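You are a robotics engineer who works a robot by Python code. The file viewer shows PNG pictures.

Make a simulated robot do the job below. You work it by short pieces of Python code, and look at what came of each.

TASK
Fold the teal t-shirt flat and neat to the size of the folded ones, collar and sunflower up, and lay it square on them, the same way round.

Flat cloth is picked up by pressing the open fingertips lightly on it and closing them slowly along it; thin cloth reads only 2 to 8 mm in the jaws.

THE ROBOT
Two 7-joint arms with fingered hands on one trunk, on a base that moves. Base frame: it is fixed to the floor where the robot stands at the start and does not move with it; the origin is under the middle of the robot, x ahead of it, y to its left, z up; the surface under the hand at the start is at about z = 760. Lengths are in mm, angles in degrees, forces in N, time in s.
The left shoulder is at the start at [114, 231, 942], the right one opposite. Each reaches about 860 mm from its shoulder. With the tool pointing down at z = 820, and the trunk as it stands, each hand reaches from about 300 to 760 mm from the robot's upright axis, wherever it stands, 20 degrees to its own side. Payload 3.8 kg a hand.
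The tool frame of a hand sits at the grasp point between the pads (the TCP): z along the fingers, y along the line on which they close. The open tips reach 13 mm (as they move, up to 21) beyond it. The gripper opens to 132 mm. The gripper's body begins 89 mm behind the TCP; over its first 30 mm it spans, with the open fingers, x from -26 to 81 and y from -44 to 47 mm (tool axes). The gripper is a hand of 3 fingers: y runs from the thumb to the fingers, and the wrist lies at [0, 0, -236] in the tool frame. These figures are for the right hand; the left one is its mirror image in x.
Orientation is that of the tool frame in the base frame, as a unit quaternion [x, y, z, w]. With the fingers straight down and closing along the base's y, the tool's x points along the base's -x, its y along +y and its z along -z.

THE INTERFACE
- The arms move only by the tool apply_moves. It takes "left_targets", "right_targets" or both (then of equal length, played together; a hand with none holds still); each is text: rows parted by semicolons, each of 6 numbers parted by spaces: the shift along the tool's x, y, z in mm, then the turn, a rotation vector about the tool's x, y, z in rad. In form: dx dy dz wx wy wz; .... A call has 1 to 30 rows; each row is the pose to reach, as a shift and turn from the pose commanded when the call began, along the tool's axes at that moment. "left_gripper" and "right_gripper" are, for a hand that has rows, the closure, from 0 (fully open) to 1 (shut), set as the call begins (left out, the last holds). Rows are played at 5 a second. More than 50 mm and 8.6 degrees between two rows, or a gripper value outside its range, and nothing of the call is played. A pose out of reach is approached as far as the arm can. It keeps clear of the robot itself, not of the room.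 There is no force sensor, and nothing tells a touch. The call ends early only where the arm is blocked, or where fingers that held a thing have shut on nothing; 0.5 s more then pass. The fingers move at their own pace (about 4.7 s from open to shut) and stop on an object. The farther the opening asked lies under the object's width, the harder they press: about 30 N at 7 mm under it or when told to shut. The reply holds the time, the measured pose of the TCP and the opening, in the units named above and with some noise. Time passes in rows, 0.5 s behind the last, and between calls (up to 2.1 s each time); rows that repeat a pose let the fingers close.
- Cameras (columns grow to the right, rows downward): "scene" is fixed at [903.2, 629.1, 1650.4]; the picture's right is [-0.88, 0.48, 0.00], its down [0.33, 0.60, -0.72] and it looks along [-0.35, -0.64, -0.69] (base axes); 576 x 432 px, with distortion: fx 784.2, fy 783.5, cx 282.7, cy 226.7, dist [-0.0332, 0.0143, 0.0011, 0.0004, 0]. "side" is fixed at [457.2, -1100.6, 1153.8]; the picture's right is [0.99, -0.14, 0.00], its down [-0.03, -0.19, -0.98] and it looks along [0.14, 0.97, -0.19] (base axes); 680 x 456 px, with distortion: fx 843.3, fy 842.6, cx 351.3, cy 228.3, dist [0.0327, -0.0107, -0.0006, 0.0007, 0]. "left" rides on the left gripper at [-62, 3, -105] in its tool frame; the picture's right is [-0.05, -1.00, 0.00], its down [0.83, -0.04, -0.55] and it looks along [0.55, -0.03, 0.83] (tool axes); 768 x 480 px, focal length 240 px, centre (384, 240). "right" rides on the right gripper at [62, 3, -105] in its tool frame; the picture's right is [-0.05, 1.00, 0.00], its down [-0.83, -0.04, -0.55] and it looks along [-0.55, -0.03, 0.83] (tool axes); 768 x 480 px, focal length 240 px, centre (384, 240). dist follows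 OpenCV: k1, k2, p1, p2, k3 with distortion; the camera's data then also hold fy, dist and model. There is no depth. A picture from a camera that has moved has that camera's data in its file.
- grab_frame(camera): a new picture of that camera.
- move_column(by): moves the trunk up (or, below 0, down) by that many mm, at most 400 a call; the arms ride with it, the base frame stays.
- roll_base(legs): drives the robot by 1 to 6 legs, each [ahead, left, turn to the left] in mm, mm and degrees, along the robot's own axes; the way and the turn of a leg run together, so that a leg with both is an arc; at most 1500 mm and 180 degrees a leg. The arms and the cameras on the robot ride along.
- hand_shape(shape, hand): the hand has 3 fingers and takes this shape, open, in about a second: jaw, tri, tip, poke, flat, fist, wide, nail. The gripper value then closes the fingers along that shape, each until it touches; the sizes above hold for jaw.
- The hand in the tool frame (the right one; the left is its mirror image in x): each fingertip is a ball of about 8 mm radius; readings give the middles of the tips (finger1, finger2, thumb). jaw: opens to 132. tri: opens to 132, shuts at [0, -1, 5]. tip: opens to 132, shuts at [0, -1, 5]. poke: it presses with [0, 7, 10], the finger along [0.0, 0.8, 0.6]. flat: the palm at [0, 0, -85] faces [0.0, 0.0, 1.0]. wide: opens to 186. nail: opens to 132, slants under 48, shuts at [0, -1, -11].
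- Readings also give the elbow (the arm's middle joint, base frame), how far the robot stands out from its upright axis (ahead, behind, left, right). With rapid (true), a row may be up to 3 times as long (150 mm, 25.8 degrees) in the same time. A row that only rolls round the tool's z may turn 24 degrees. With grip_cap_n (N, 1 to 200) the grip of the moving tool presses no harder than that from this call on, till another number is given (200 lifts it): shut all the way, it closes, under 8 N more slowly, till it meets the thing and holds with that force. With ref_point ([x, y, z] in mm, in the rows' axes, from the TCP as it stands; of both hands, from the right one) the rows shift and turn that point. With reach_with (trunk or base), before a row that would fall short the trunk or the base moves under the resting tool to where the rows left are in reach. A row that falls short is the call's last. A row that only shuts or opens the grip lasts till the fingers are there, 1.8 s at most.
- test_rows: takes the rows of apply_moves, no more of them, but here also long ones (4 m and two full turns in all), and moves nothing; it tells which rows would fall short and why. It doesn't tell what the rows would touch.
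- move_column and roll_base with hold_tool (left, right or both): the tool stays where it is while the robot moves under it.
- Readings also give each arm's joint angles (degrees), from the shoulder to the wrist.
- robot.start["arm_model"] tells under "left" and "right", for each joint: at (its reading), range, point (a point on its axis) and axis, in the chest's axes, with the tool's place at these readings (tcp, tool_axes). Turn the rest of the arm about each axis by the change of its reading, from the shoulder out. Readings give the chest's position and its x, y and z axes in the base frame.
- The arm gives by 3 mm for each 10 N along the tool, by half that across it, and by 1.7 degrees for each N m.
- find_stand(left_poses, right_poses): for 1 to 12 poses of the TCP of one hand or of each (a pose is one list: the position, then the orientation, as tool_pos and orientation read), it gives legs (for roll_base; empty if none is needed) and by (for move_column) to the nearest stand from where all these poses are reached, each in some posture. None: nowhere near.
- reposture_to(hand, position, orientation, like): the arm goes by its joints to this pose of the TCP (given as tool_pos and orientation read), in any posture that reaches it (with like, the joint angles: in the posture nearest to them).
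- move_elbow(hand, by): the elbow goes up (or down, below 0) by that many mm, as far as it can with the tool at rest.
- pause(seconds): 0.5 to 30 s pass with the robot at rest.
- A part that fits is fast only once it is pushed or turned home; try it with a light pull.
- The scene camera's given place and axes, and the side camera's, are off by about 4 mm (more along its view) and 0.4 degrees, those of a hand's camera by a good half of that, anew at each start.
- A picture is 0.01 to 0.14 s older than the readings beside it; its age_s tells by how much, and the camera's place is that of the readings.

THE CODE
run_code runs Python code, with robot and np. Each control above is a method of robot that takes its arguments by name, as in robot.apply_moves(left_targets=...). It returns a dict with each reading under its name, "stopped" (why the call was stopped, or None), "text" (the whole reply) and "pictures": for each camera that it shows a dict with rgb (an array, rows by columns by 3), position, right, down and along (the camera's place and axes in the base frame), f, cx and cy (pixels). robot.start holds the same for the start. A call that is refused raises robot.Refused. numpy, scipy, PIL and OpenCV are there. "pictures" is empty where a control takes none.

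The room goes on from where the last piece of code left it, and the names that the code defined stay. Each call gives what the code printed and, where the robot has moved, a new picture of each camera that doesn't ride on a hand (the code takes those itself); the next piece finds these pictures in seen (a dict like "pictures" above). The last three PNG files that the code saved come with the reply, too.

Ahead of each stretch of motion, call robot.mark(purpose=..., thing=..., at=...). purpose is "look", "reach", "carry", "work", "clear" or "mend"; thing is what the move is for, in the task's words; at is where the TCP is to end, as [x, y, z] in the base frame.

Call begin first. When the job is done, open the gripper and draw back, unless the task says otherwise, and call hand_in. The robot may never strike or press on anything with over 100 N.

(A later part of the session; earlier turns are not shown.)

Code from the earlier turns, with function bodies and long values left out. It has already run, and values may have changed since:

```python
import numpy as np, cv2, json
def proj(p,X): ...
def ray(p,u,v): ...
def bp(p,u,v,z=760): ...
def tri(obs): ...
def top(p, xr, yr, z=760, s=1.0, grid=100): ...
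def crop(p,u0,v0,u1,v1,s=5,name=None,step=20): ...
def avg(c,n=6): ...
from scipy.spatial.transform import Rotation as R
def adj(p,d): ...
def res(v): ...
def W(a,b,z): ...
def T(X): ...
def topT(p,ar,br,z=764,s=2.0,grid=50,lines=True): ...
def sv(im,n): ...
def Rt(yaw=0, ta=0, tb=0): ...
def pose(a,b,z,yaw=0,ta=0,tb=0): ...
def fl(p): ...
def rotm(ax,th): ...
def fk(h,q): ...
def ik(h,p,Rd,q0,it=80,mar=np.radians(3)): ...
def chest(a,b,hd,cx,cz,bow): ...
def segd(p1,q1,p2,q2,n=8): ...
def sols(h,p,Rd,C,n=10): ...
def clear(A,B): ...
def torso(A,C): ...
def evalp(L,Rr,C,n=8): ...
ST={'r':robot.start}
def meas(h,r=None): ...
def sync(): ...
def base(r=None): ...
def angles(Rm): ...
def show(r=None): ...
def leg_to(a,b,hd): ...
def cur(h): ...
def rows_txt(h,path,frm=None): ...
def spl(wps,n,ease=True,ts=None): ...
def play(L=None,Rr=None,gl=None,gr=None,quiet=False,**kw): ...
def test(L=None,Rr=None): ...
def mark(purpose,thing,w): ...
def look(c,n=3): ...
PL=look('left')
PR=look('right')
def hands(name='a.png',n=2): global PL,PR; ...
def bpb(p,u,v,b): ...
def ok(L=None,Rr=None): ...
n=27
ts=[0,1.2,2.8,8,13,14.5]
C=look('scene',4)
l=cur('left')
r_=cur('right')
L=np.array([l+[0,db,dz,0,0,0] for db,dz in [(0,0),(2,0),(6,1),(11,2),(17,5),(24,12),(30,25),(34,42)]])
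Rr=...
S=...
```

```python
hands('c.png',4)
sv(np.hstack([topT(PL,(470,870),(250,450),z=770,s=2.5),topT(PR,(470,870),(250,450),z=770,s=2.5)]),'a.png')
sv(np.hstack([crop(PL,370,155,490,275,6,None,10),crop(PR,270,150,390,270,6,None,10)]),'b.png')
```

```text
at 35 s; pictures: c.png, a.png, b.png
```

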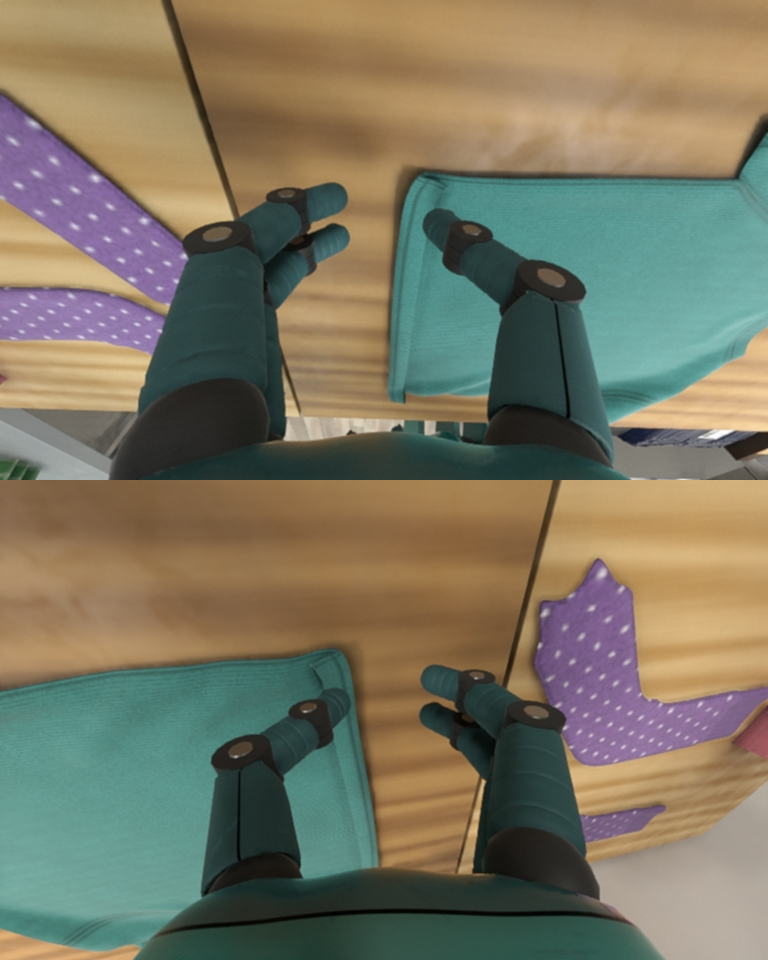

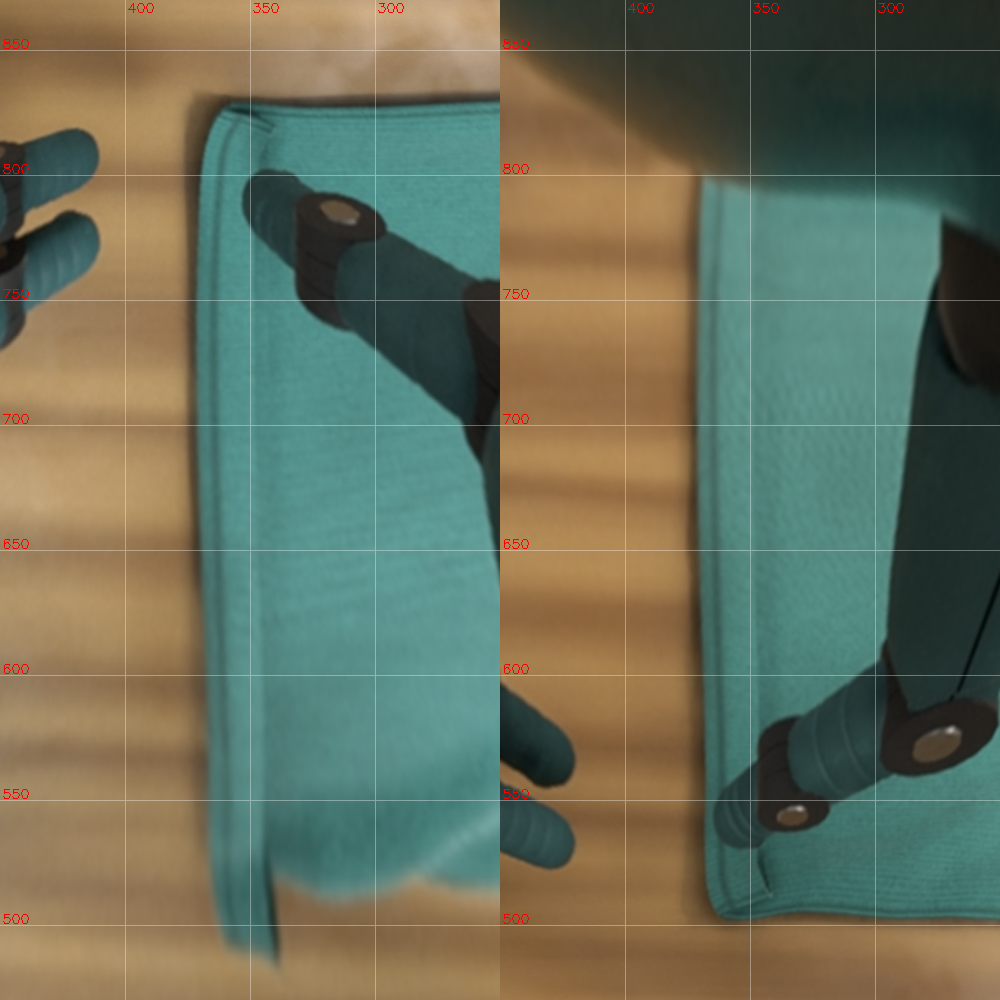

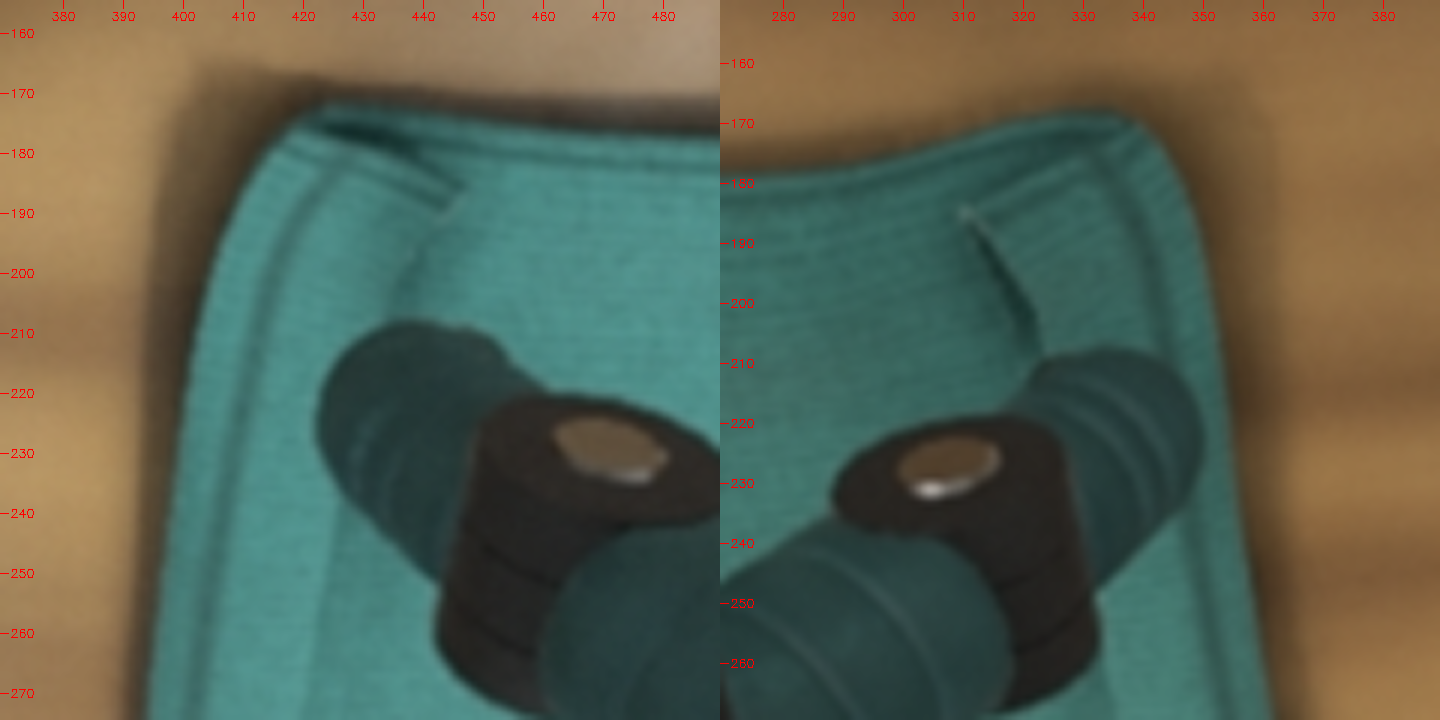

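```python
def tipw(a,b,z,yaw,ta,tb,off):
    p=W(a,b,z)-Rt(yaw,ta,tb)@np.array(off); return np.r_[T(p),yaw,ta,tb]
TO=(0,-28,4.1)
# ball-centre heights that just touch the cloth: L 771.5, R 773.5
n=6
L1=spl([cur('left'),tipw(795,330,790,0,0,8,TO),tipw(790,328,771.5,0,0,10,TO)],n)
R1=spl([cur('right'),tipw(540,330,792,0,0,24,TO),tipw(545,328,773.5,0,0,27,TO)],n)
L2=spl([L1[-1],tipw(790,412,771.5,0,0,10,TO)],9); R2=spl([R1[-1],tipw(545,412,773.5,0,0,27,TO)],9)
if ok(np.r_[L1,L2],np.r_[R1,R2]):
    mark('mend','turned-back hem of the teal t-shirt',L2[-1])
    play(L1,R1)
    hands('a.png'); S=look('side',3); crop(S,290,270,560,350,6,'b.png')
```

```text
right hand would fall short: row 14, 15 (row 14: the arm would meet the robot's body; short by 5.0 mm and 0.0 degrees; the last pose is in reach with the trunk moved by -50.0 mm; with reach_with the robot looks for a place from which the rows are in reach)
at 35 s; pictures: scene, side
```

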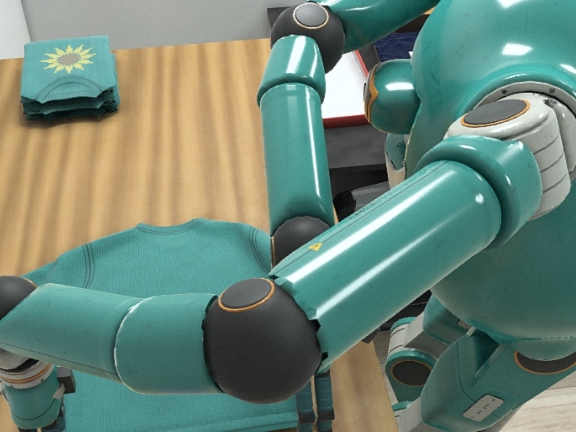

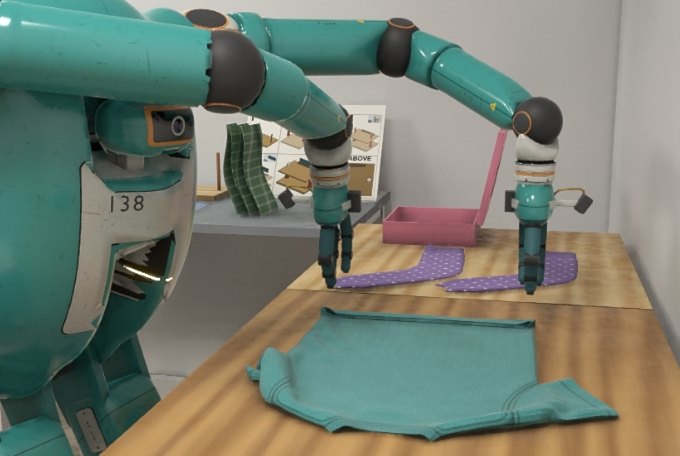

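```python
R1=spl([cur('right'),tipw(545,330,792,0,0,26,TO),tipw(550,328,773.5,0,0,30,TO)],n)
L2=spl([L1[-1],tipw(790,405,771.5,0,0,12,TO)],9); R2=spl([R1[-1],tipw(550,405,773.5,0,0,35,TO)],9)
if ok(np.r_[L1,L2],np.r_[R1,R2]):
    mark('mend','turned-back hem of the teal t-shirt',L2[-1])
    play(L1,R1)
    hands('a.png'); S=look('side',3); crop(S,290,270,560,350,6,'b.png')
```

```text
every row is in reach
t 36.6 stopped None base [204.4 137.4 -17.1] chest [ 210.  139. 1162.] bow 13.5 [-457.0, 25.0]
  left [791.  355.2 781.1] [0.1 0.1 9.9] err [1.  0.4 0.7] gap 37.5 tips [[-12.3, 27.5, 4.9], [11.4, 25.4, 4.7], [-0.6, -28.3, 4.1]] 
     q [81.3, 67.8, -89.5, 85.4, -95.0, 70.5, -34.9] elb [ 605.  506. 1151.]
  right [549.9 349.7 791.3] [-0.2 -0.2 30. ] err [-0.1 -0.5  0.2] gap 37.3 tips [[12.0, 27.5, 4.4], [-12.5, 27.3, 5.4], [0.0, -27.9, 4.2]] 
     q [96.5, -3.5, -92.9, 75.4, 86.2, -41.8, -9.0] elb [ 491.  -44. 1095.]
at 37 s; pictures: scene, side, a.png, b.png
```

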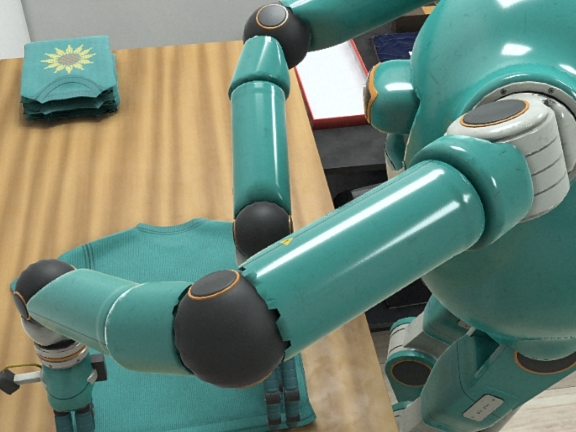

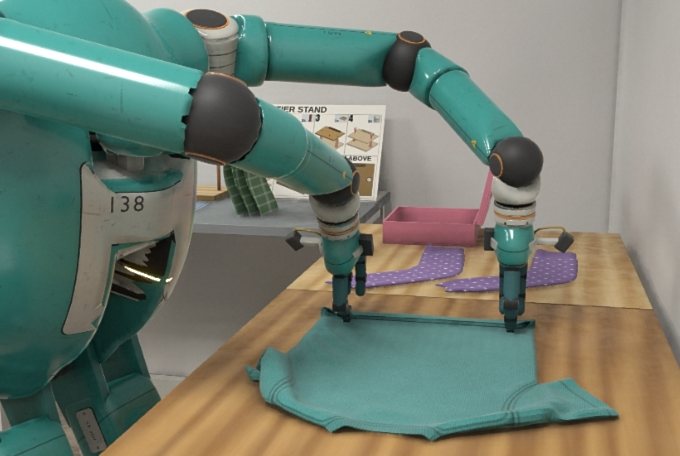

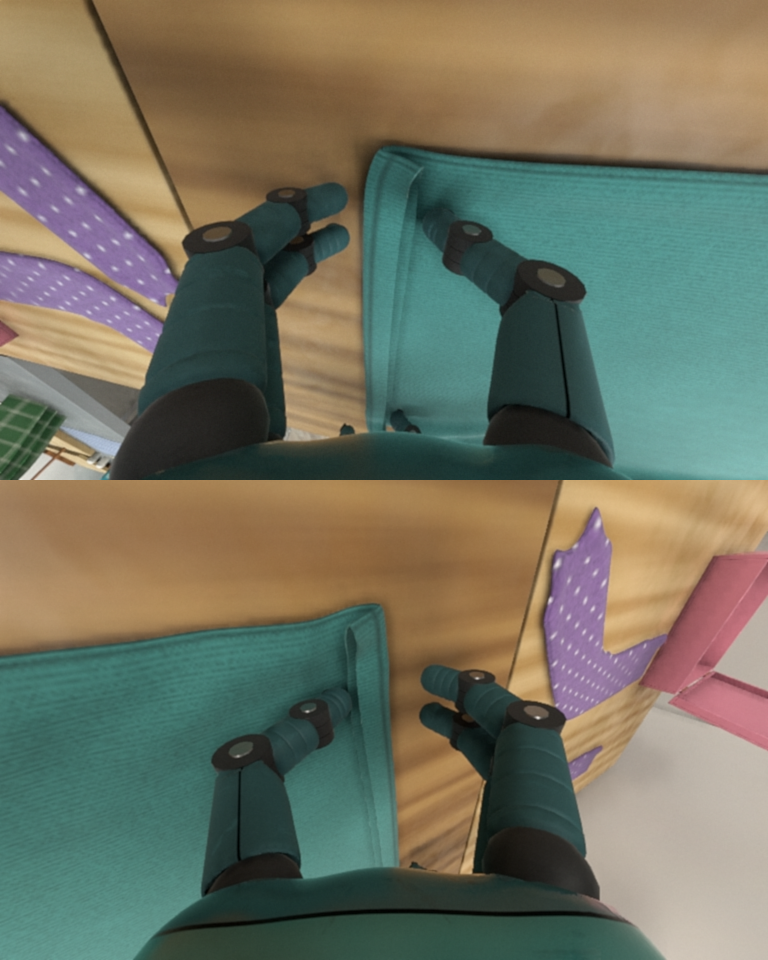

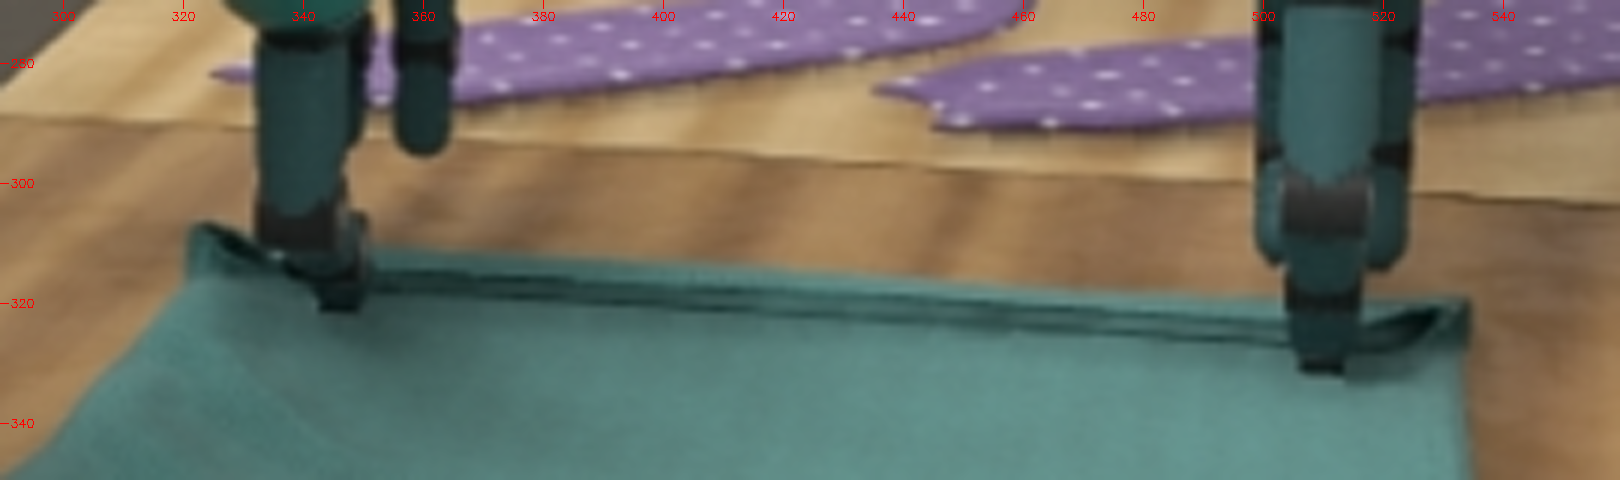

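```python
L2=spl([L1[-1],tipw(790,338,770.5,0,0,10,TO),tipw(790,405,771,0,0,12,TO)],9); R2=spl([R1[-1],tipw(550,338,772.5,0,0,31,TO),tipw(550,405,773,0,0,35,TO)],9)
play(L2,R2)
hands('a.png'); S=look('side',3); crop(S,230,270,640,456,4,'b.png')
```

```text
t 38.9 stopped None base [204.4 137.4 -17.1] chest [ 210.  139. 1162.] bow 13.6 [-457.0, 25.0]
  left [790.5 432.4 781.4] [ 0.1  0.2 11.9] err [0.5 0.8 0.6] gap 37.7 tips [[-12.3, 27.5, 4.9], [11.4, 25.4, 4.7], [-0.6, -28.3, 4.1]] 
     q [79.5, 75.2, -91.6, 85.8, -94.7, 67.7, -41.5] elb [ 585.  541. 1163.]
  right [549.7 425.9 792.4] [ 0.1 -0.2 34.6] err [-0.3  0.4 -0. ] gap 38.0 tips [[12.0, 27.5, 4.4], [-12.5, 27.3, 5.4], [0.0, -27.9, 4.2]] 
     q [94.6, -15.7, -89.7, 59.1, 89.6, -40.2, -16.7] elb [ 468.   19. 1075.]
at 39 s; pictures: scene, side, a.png, b.png
```

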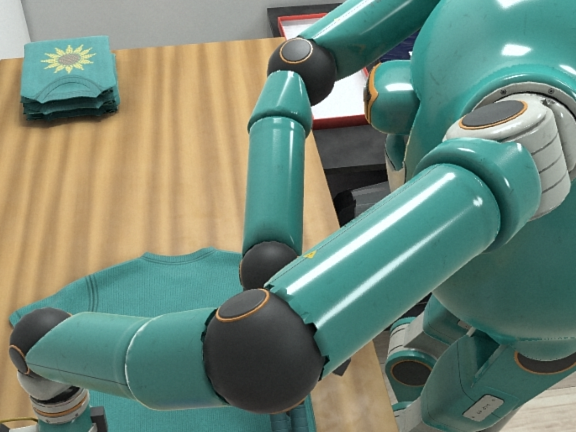

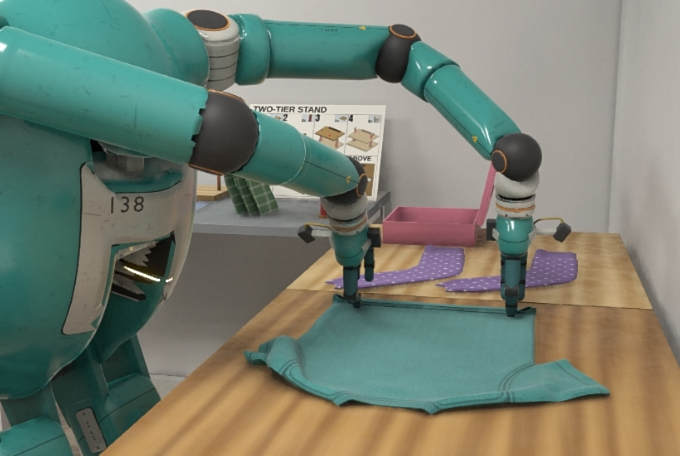

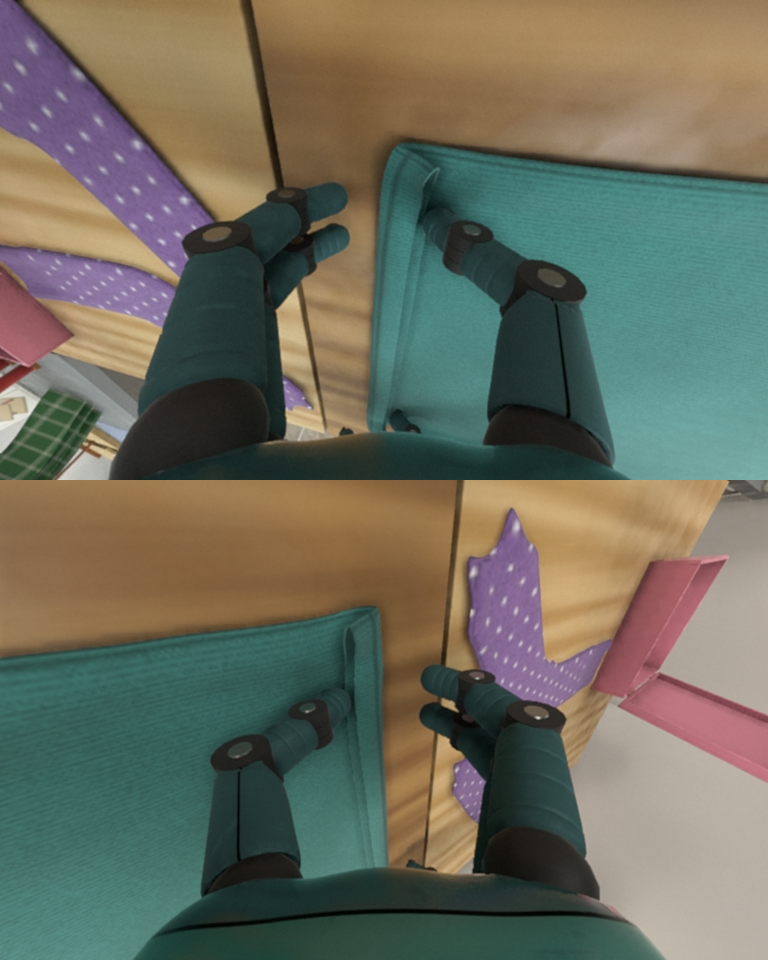

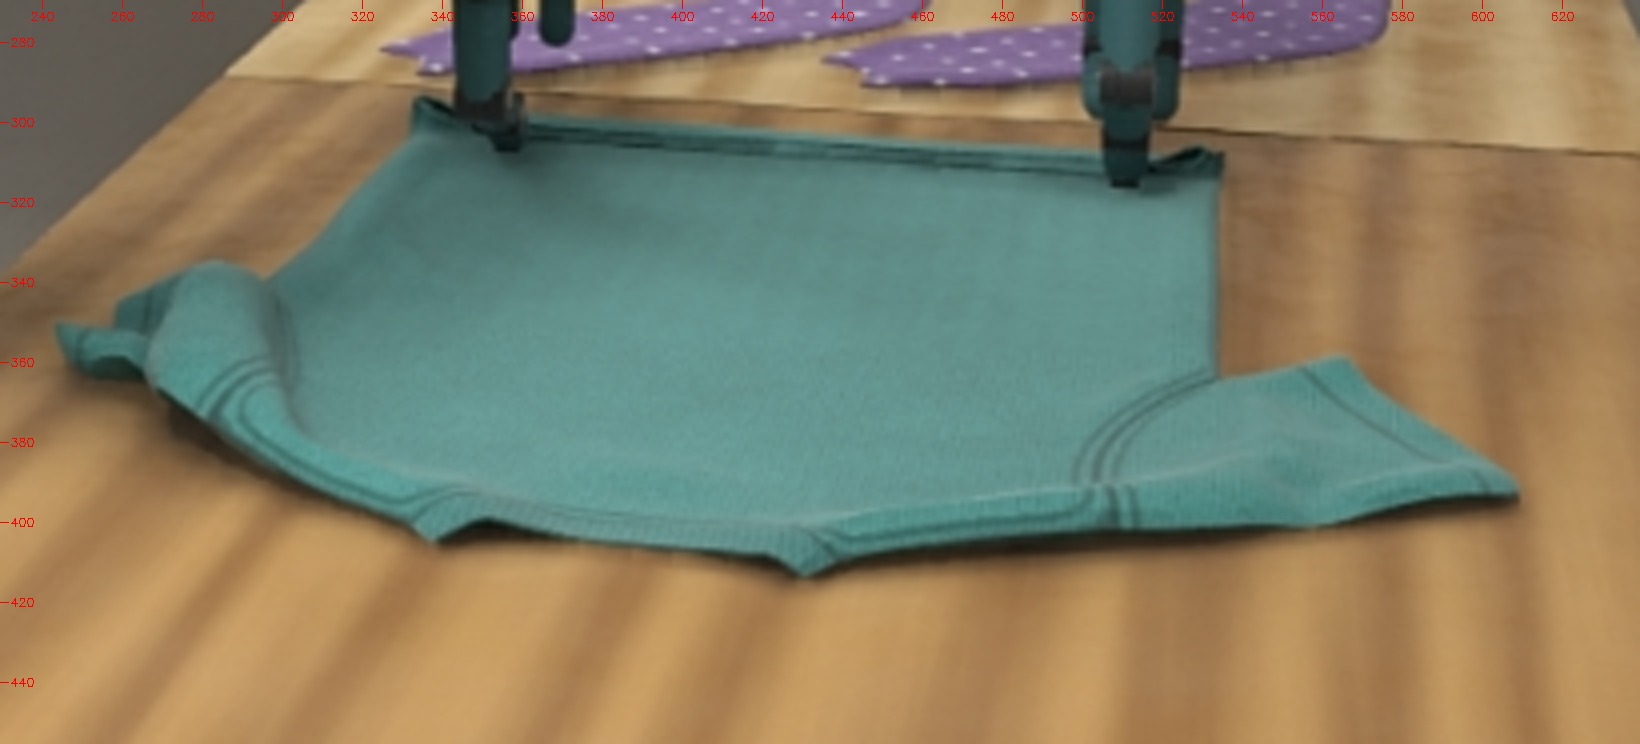

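```python
n=5
L=spl([cur('left'),(782,415,835,0,0,4)],n); Rr=spl([cur('right'),(556,410,838,0,0,28)],n)
if ok(L,Rr):
    mark('mend','turned-back hem of the teal t-shirt',(780,405,777))
    play(L,Rr,gl=0.9,gr=0.9,quiet=True)
    lg=leg_to(205,300,-8); print(lg)
    r=robot.roll_base(legs=[lg],hold_tool='both'); ST['r']=r; show(); sync()
    hands('c.png',3)
    sv(np.hstack([topT(PL,(470,870),(330,530),z=770,s=2.5),topT(PR,(470,870),(330,530),z=770,s=2.5)]),'a.png')
```

```text
every row is in reach
[-34.8, 159.0, 9.1]
t 46.6 stopped stopped in leg 1: the robot was blocked (the scanner: something stands in the base's way); the commanded pose is now the measured one base [210.7 263.1 -10.2] chest [ 213.  266. 1162.] bow 13.7 [-456.0, 25.0]
  left [782.3 414.1 835.5] [-0.   0.   3.8] err [ 0.3 -0.9  0.5] gap 13.3 tips [[-11.8, 15.2, 5.1], [12.5, 13.6, 4.6], [0.4, -15.7, 3.5]] 
     q [89.9, 56.7, -86.1, 83.1, -90.1, 75.3, -34.0] elb [ 597.  615. 1162.]
  right [555.7 409.6 838.1] [-0.1  0.1 27.9] err [-0.3 -0.4  0.1] gap 13.1 tips [[12.3, 13.9, 5.2], [-11.8, 14.7, 5.6], [0.0, -16.3, 3.8]] 
     q [100.4, 16.9, -92.2, 97.4, 81.7, -44.0, 3.4] elb [ 538.   16. 1143.]
at 47 s; pictures: scene, side, c.png, a.png
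```

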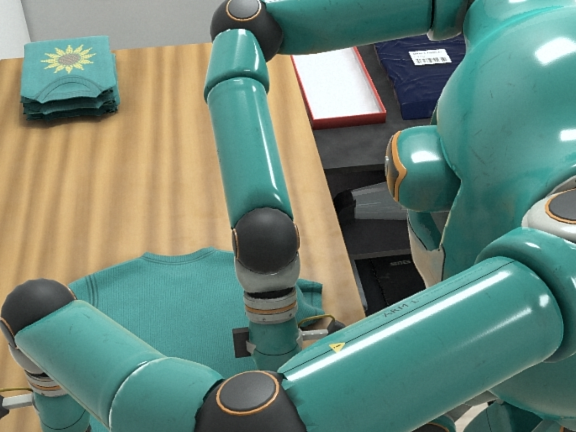

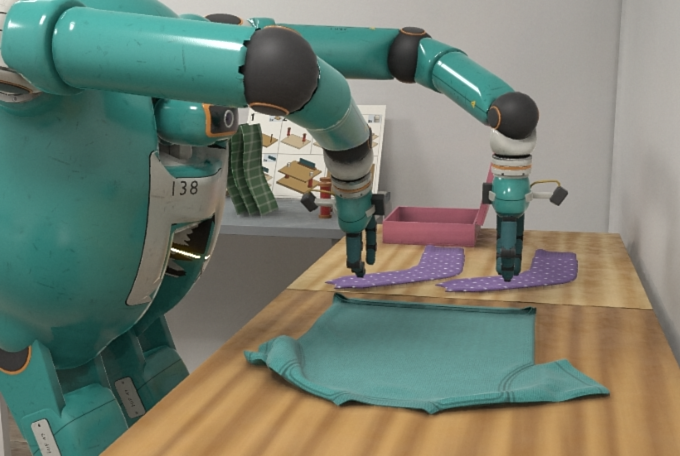

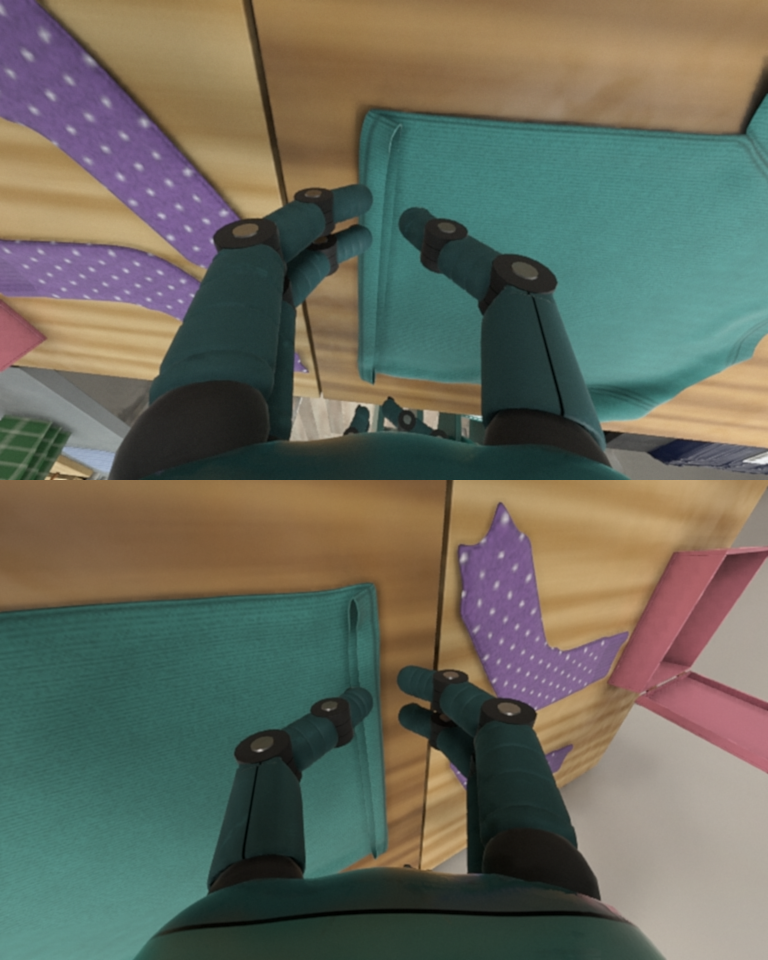

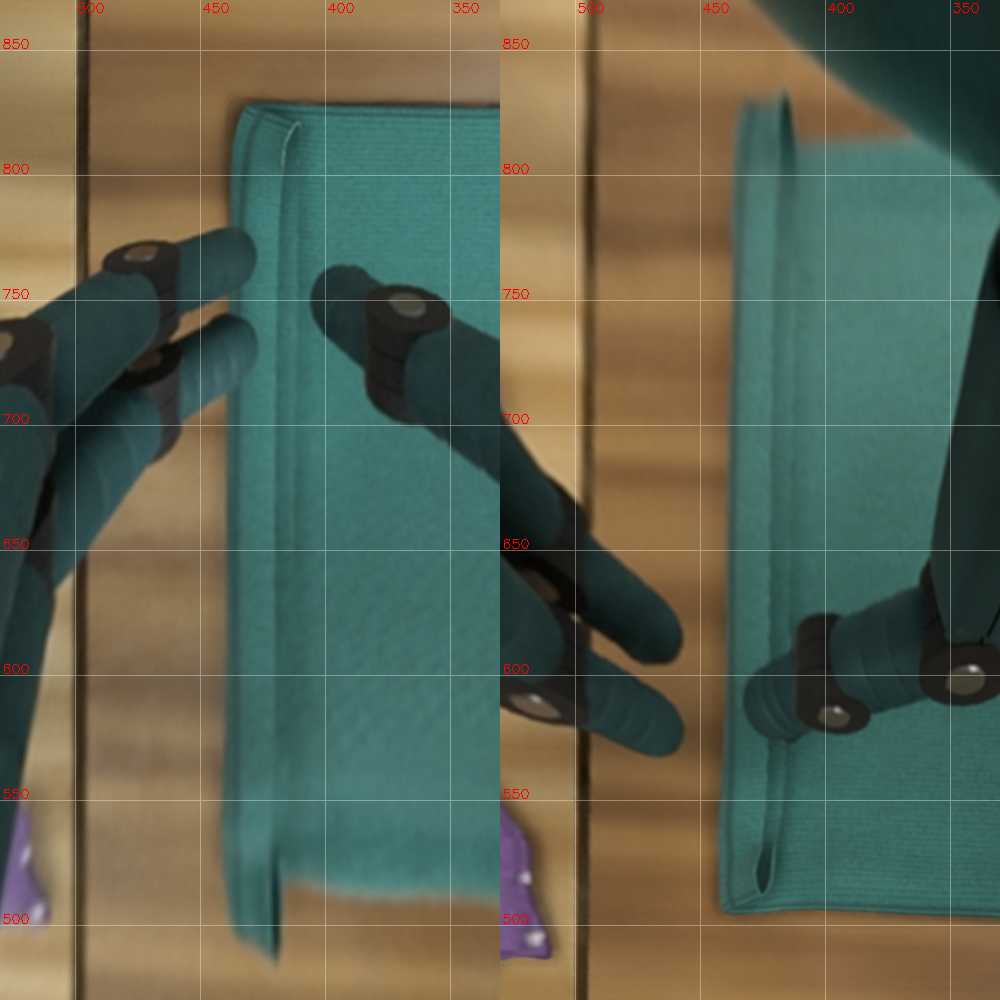

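```python
def spreadpose(a,bt,zt,half,dz=2.0):
    tb=np.degrees(np.arcsin((dz+1.3)/(2*half)))
    return tipw(a,bt,zt,0,0,tb,(0,-half,3.7))
n=6
L1=spl([cur('left'),spreadpose(785,374,795,15.5),spreadpose(785,371,768,15.5)],n)
R1=spl([cur('right'),spreadpose(550,377,797,15.5),spreadpose(548,374,770,15.5)],n)
hs=np.minimum(15.5+np.arange(1,15)*2.8,50)
L2=np.array([spreadpose(785,371,768,h) for h in hs]); R2=np.array([spreadpose(548,374,770,h) for h in hs])
if ok(np.r_[L1,L2],np.r_[R1,R2]):
    play(L1,R1)
    hands('a.png')
```

```text
every row is in reach
t 48.2 stopped None base [210.7 262.9 -10.2] chest [ 212.  266. 1162.] bow 13.5 [-456.0, 25.0]
  left [785.6 385.2 775.5] [-0.1  0.3  6. ] err [ 0.6 -0.8  2.2] gap 13.8 tips [[-11.8, 15.2, 5.1], [12.5, 13.6, 4.6], [-0.7, -14.9, 3.6]] 
     q [86.6, 47.0, -88.3, 74.3, -94.0, 72.4, -32.6] elb [ 607.  573. 1124.]
  right [548.7 388.3 778.2] [-0.   0.1  5.8] err [ 0.7 -0.7  2.9] gap 13.6 tips [[12.0, 15.0, 5.5], [-11.8, 14.7, 5.6], [0.1, -13.7, 2.9]] 
     q [104.2, 3.3, -98.9, 83.6, 88.3, -58.8, 2.4] elb [ 530.   94. 1141.]
at 48 s; pictures: scene, side, a.png
```

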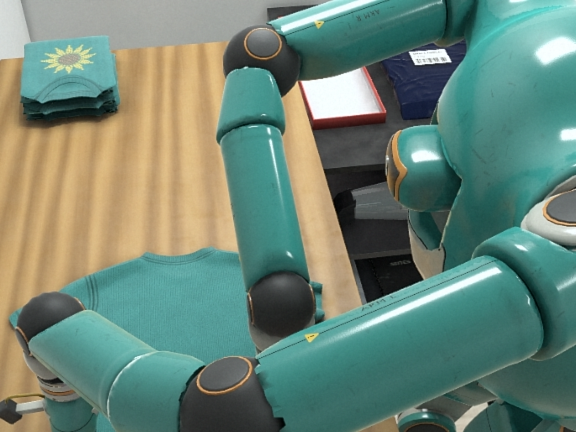

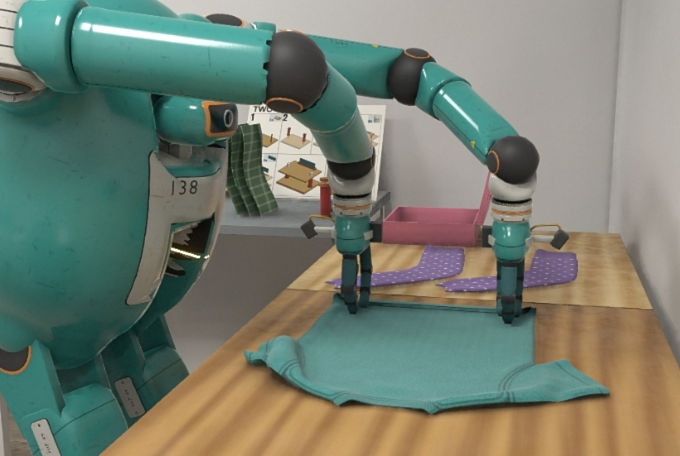

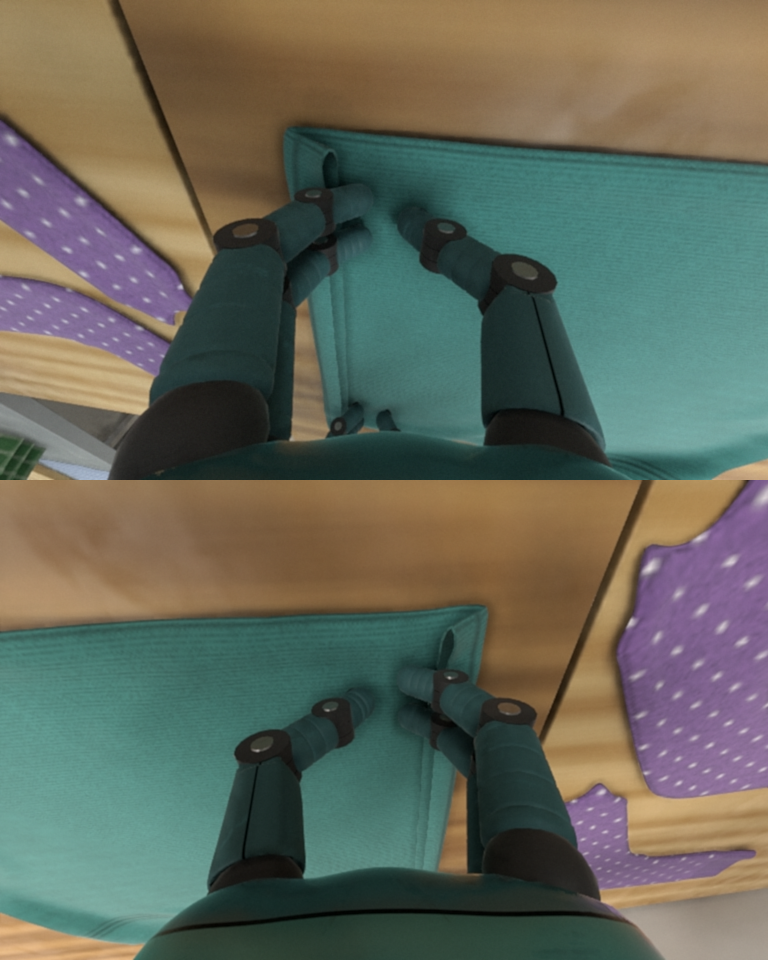

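```python
play(L2,R2,gl=0.37,gr=0.37)
hands('a.png'); S=look('side',3); crop(S,230,270,640,456,4,'b.png')
```

```text
t 51.5 stopped None base [210.7 263.1 -10.2] chest [ 212.  266. 1162.] bow 13.6 [-456.0, 25.0]
  left [785.3 420.3 774.8] [0.1 0.1 1.5] err [ 0.3 -0.6  1.5] gap 83.5 tips [[-11.9, 49.2, 4.5], [11.9, 49.8, 5.3], [0.0, -50.4, 4.0]] 
     q [83.6, 54.1, -86.3, 78.1, -92.2, 68.4, -37.1] elb [ 594.  613. 1126.]
  right [548.1 423.  777.5] [-0.1  0.1  1.4] err [ 0.1 -0.9  2.2] gap 82.6 tips [[12.4, 48.5, 5.6], [-11.7, 50.5, 6.1], [-0.1, -48.8, 2.9]] 
     q [105.1, -6.1, -97.3, 71.5, 91.6, -65.0, -0.8] elb [ 514.  145. 1132.]
at 51 s; pictures: scene, side, a.png, b.png
```

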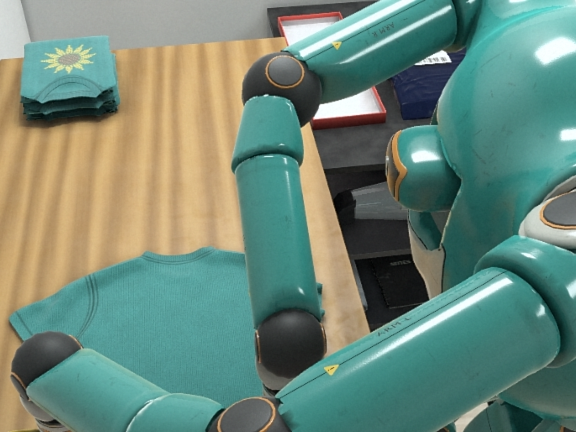

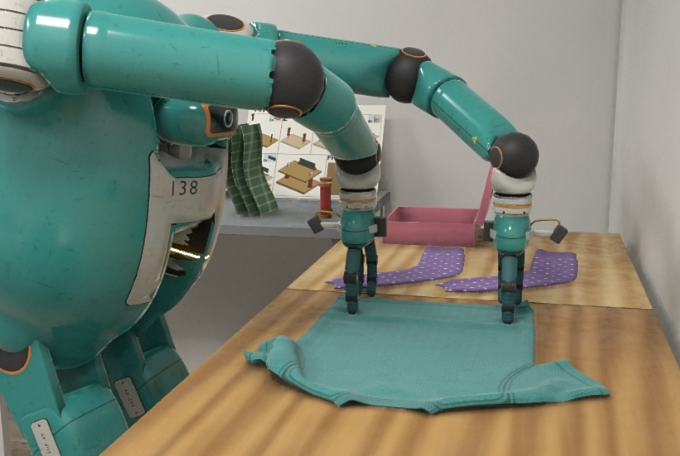

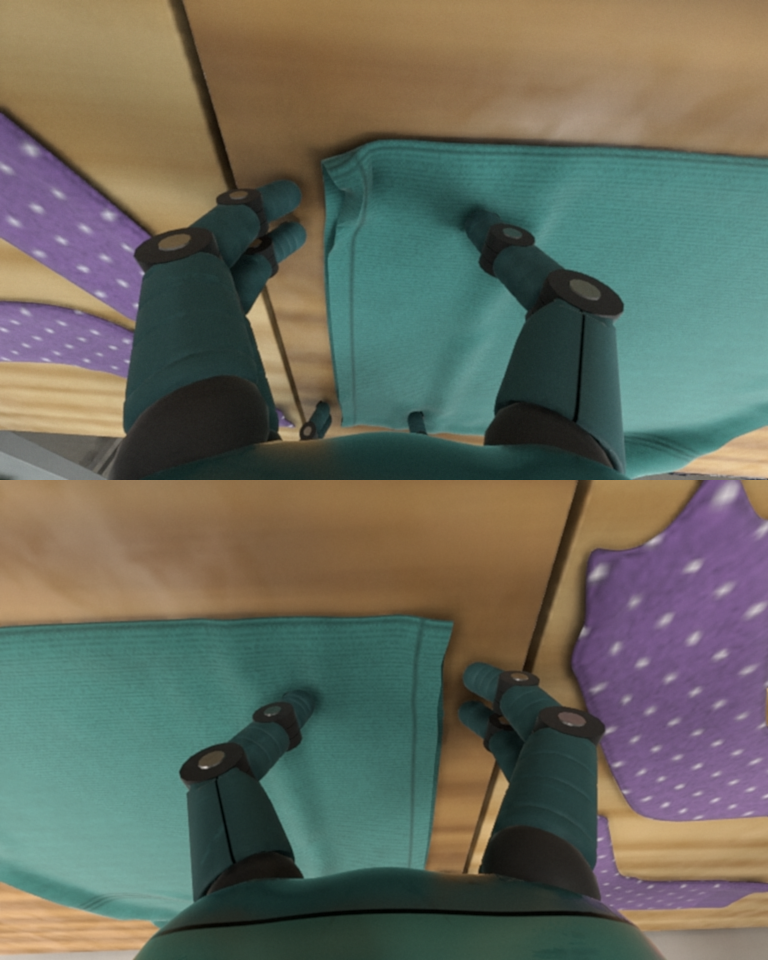

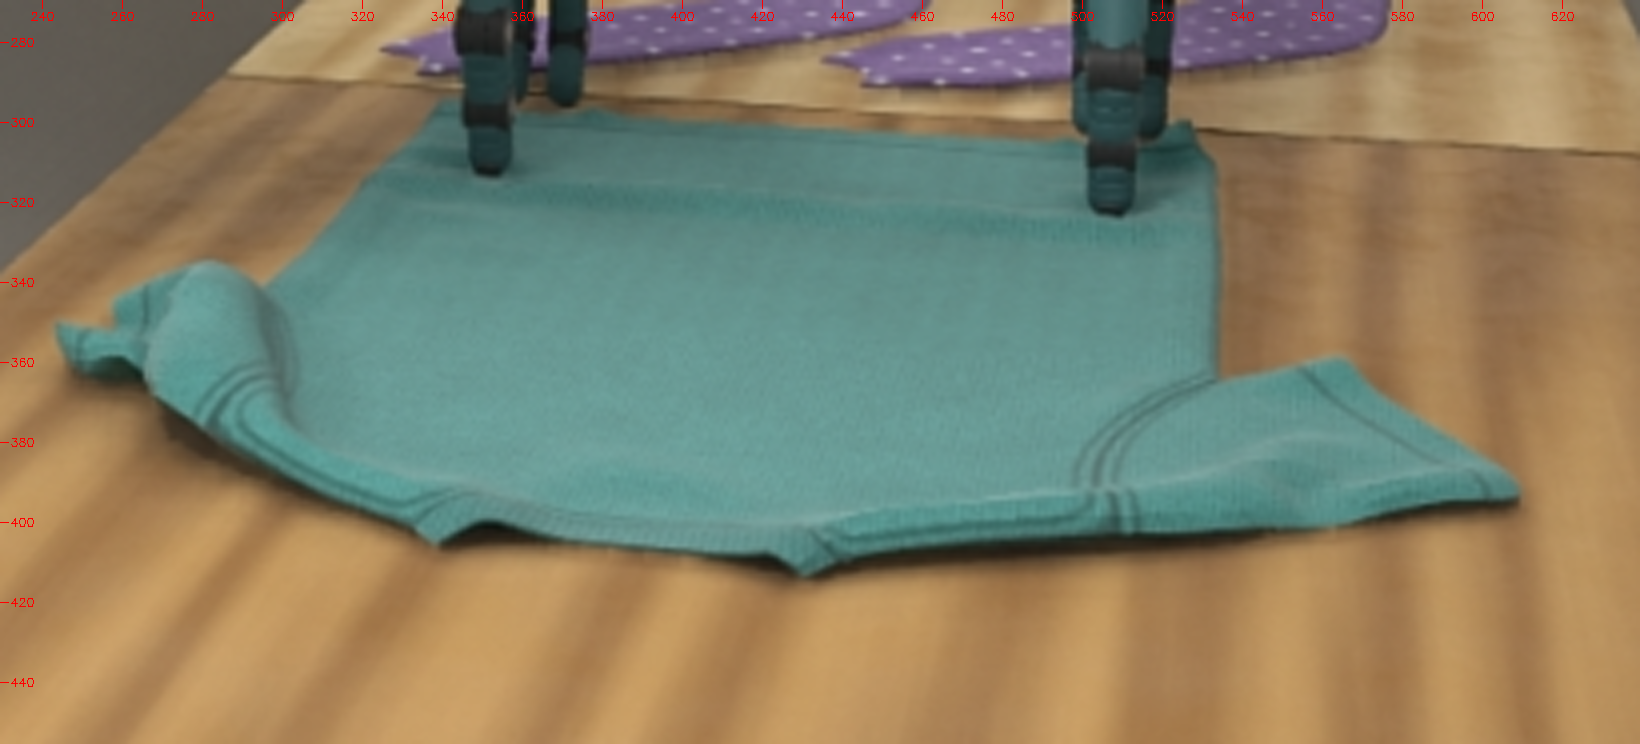

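```python
n=17
L=spl([cur('left'),(778,424,815,-5,0,0),(640,445,870,-50,0,0),(535,440,850,-90,0,0)],n,ts=[0,1,3,5])
Rr=spl([cur('right'),(546,412,815,-5,0,0),(520,280,880,-50,0,0),(470,130,870,-90,0,0)],n,ts=[0,1,3,5])
def steps(h,P_):
    P_=np.r_[[cur(h)],P_]; return np.linalg.norm(np.diff(P_[:,:3],axis=0),axis=1).max().round(1), max(np.degrees(R.from_matrix(Rt(*a[3:]).T@Rt(*b[3:])).magnitude()) for a,b in zip(P_[:-1],P_[1:])).round(1)
print(steps('left',L),steps('right',Rr))
if ok(L,Rr):
    mark('reach','near sleeve and hem corner of the teal t-shirt',(450,130,777))
    play(L,Rr,gl=0.84,gr=0.8)
    hands('a.png',3)
    sv(np.hstack([topT(PL,(400,700),(250,520),s=2.5),topT(PR,(400,700),(-20,280),s=2.5)]),'b.png')
```

```text
(np.float64(34.9), np.float64(10.1)) (np.float64(33.1), np.float64(10.1))
every row is in reach
Traceback (most recent call last):
  File "code28", line 10, in <module>
    play(L,Rr,gl=0.84,gr=0.8)
    ~~~~^^^^^^^^^^^^^^^^^^^^^
  File "code11", line 50, in play
    r=robot.apply_moves(**a); ST['r']=r
Refused: row 7 steps farther than a row can; nothing moved
at 51 s; pictures: scene, side
```

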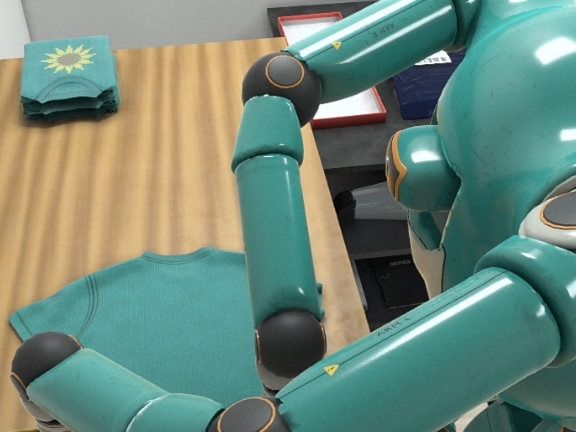

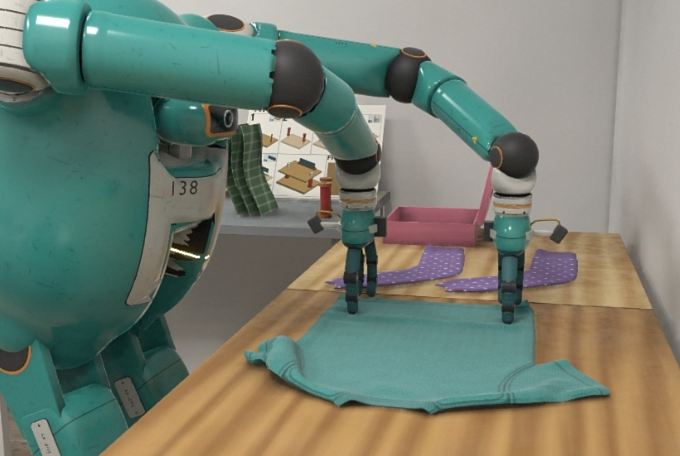

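```python
n=20
L=spl([cur('left'),(778,424,820,-7,0,0),(640,445,870,-50,0,0),(535,440,850,-90,0,0)],n,ts=[0,.8,3,5.2])
Rr=spl([cur('right'),(546,412,820,-7,0,0),(520,280,880,-50,0,0),(470,130,870,-90,0,0)],n,ts=[0,.8,3,5.2])
print(steps('left',L),steps('right',Rr),L[:3].round(0))
if ok(L,Rr):
    mark('reach','near sleeve and hem corner of the teal t-shirt',(450,130,777))
    play(L,Rr,gl=0.84,gr=0.8)
    hands('a.png',3)
    sv(np.hstack([topT(PL,(400,700),(250,520),s=2.5),topT(PR,(400,700),(-20,280),s=2.5)]),'b.png')
```

```text
(np.float64(27.2), np.float64(7.3)) (np.float64(25.5), np.float64(7.3)) [[785. 421. 783.  -1.   0.   1.]
 [784. 422. 795.  -2.   0.   1.]
 [781. 423. 808.  -4.   0.   0.]]
every row is in reach
t 56.1 stopped None base [210.7 263.1 -10.2] chest [ 214.  266. 1161.] bow 13.8 [-456.0, 25.0]
  left [534.9 440.  850.4] [-90.    0.2  -0.1] err [-0.1  0.   0.4] gap 20.0 tips [[-12.3, 17.5, 6.0], [11.8, 17.8, 6.2], [-0.1, -19.5, 3.7]] 
     q [83.8, 79.7, -87.5, 142.6, -105.6, 71.4, -85.9] elb [ 526.  722. 1188.]
  right [469.9 130.1 870.4] [-89.8   0.1   0.2] err [-0.1  0.1  0.4] gap 26.9 tips [[11.7, 20.4, 4.2], [-12.5, 21.8, 4.6], [-0.1, -22.1, 3.9]] 
     q [112.0, 49.3, -104.3, 137.2, 82.0, -62.1, 100.1] elb [ 487. -133. 1249.]
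at 56 s; pictures: scene, side, a.png, b.png
```

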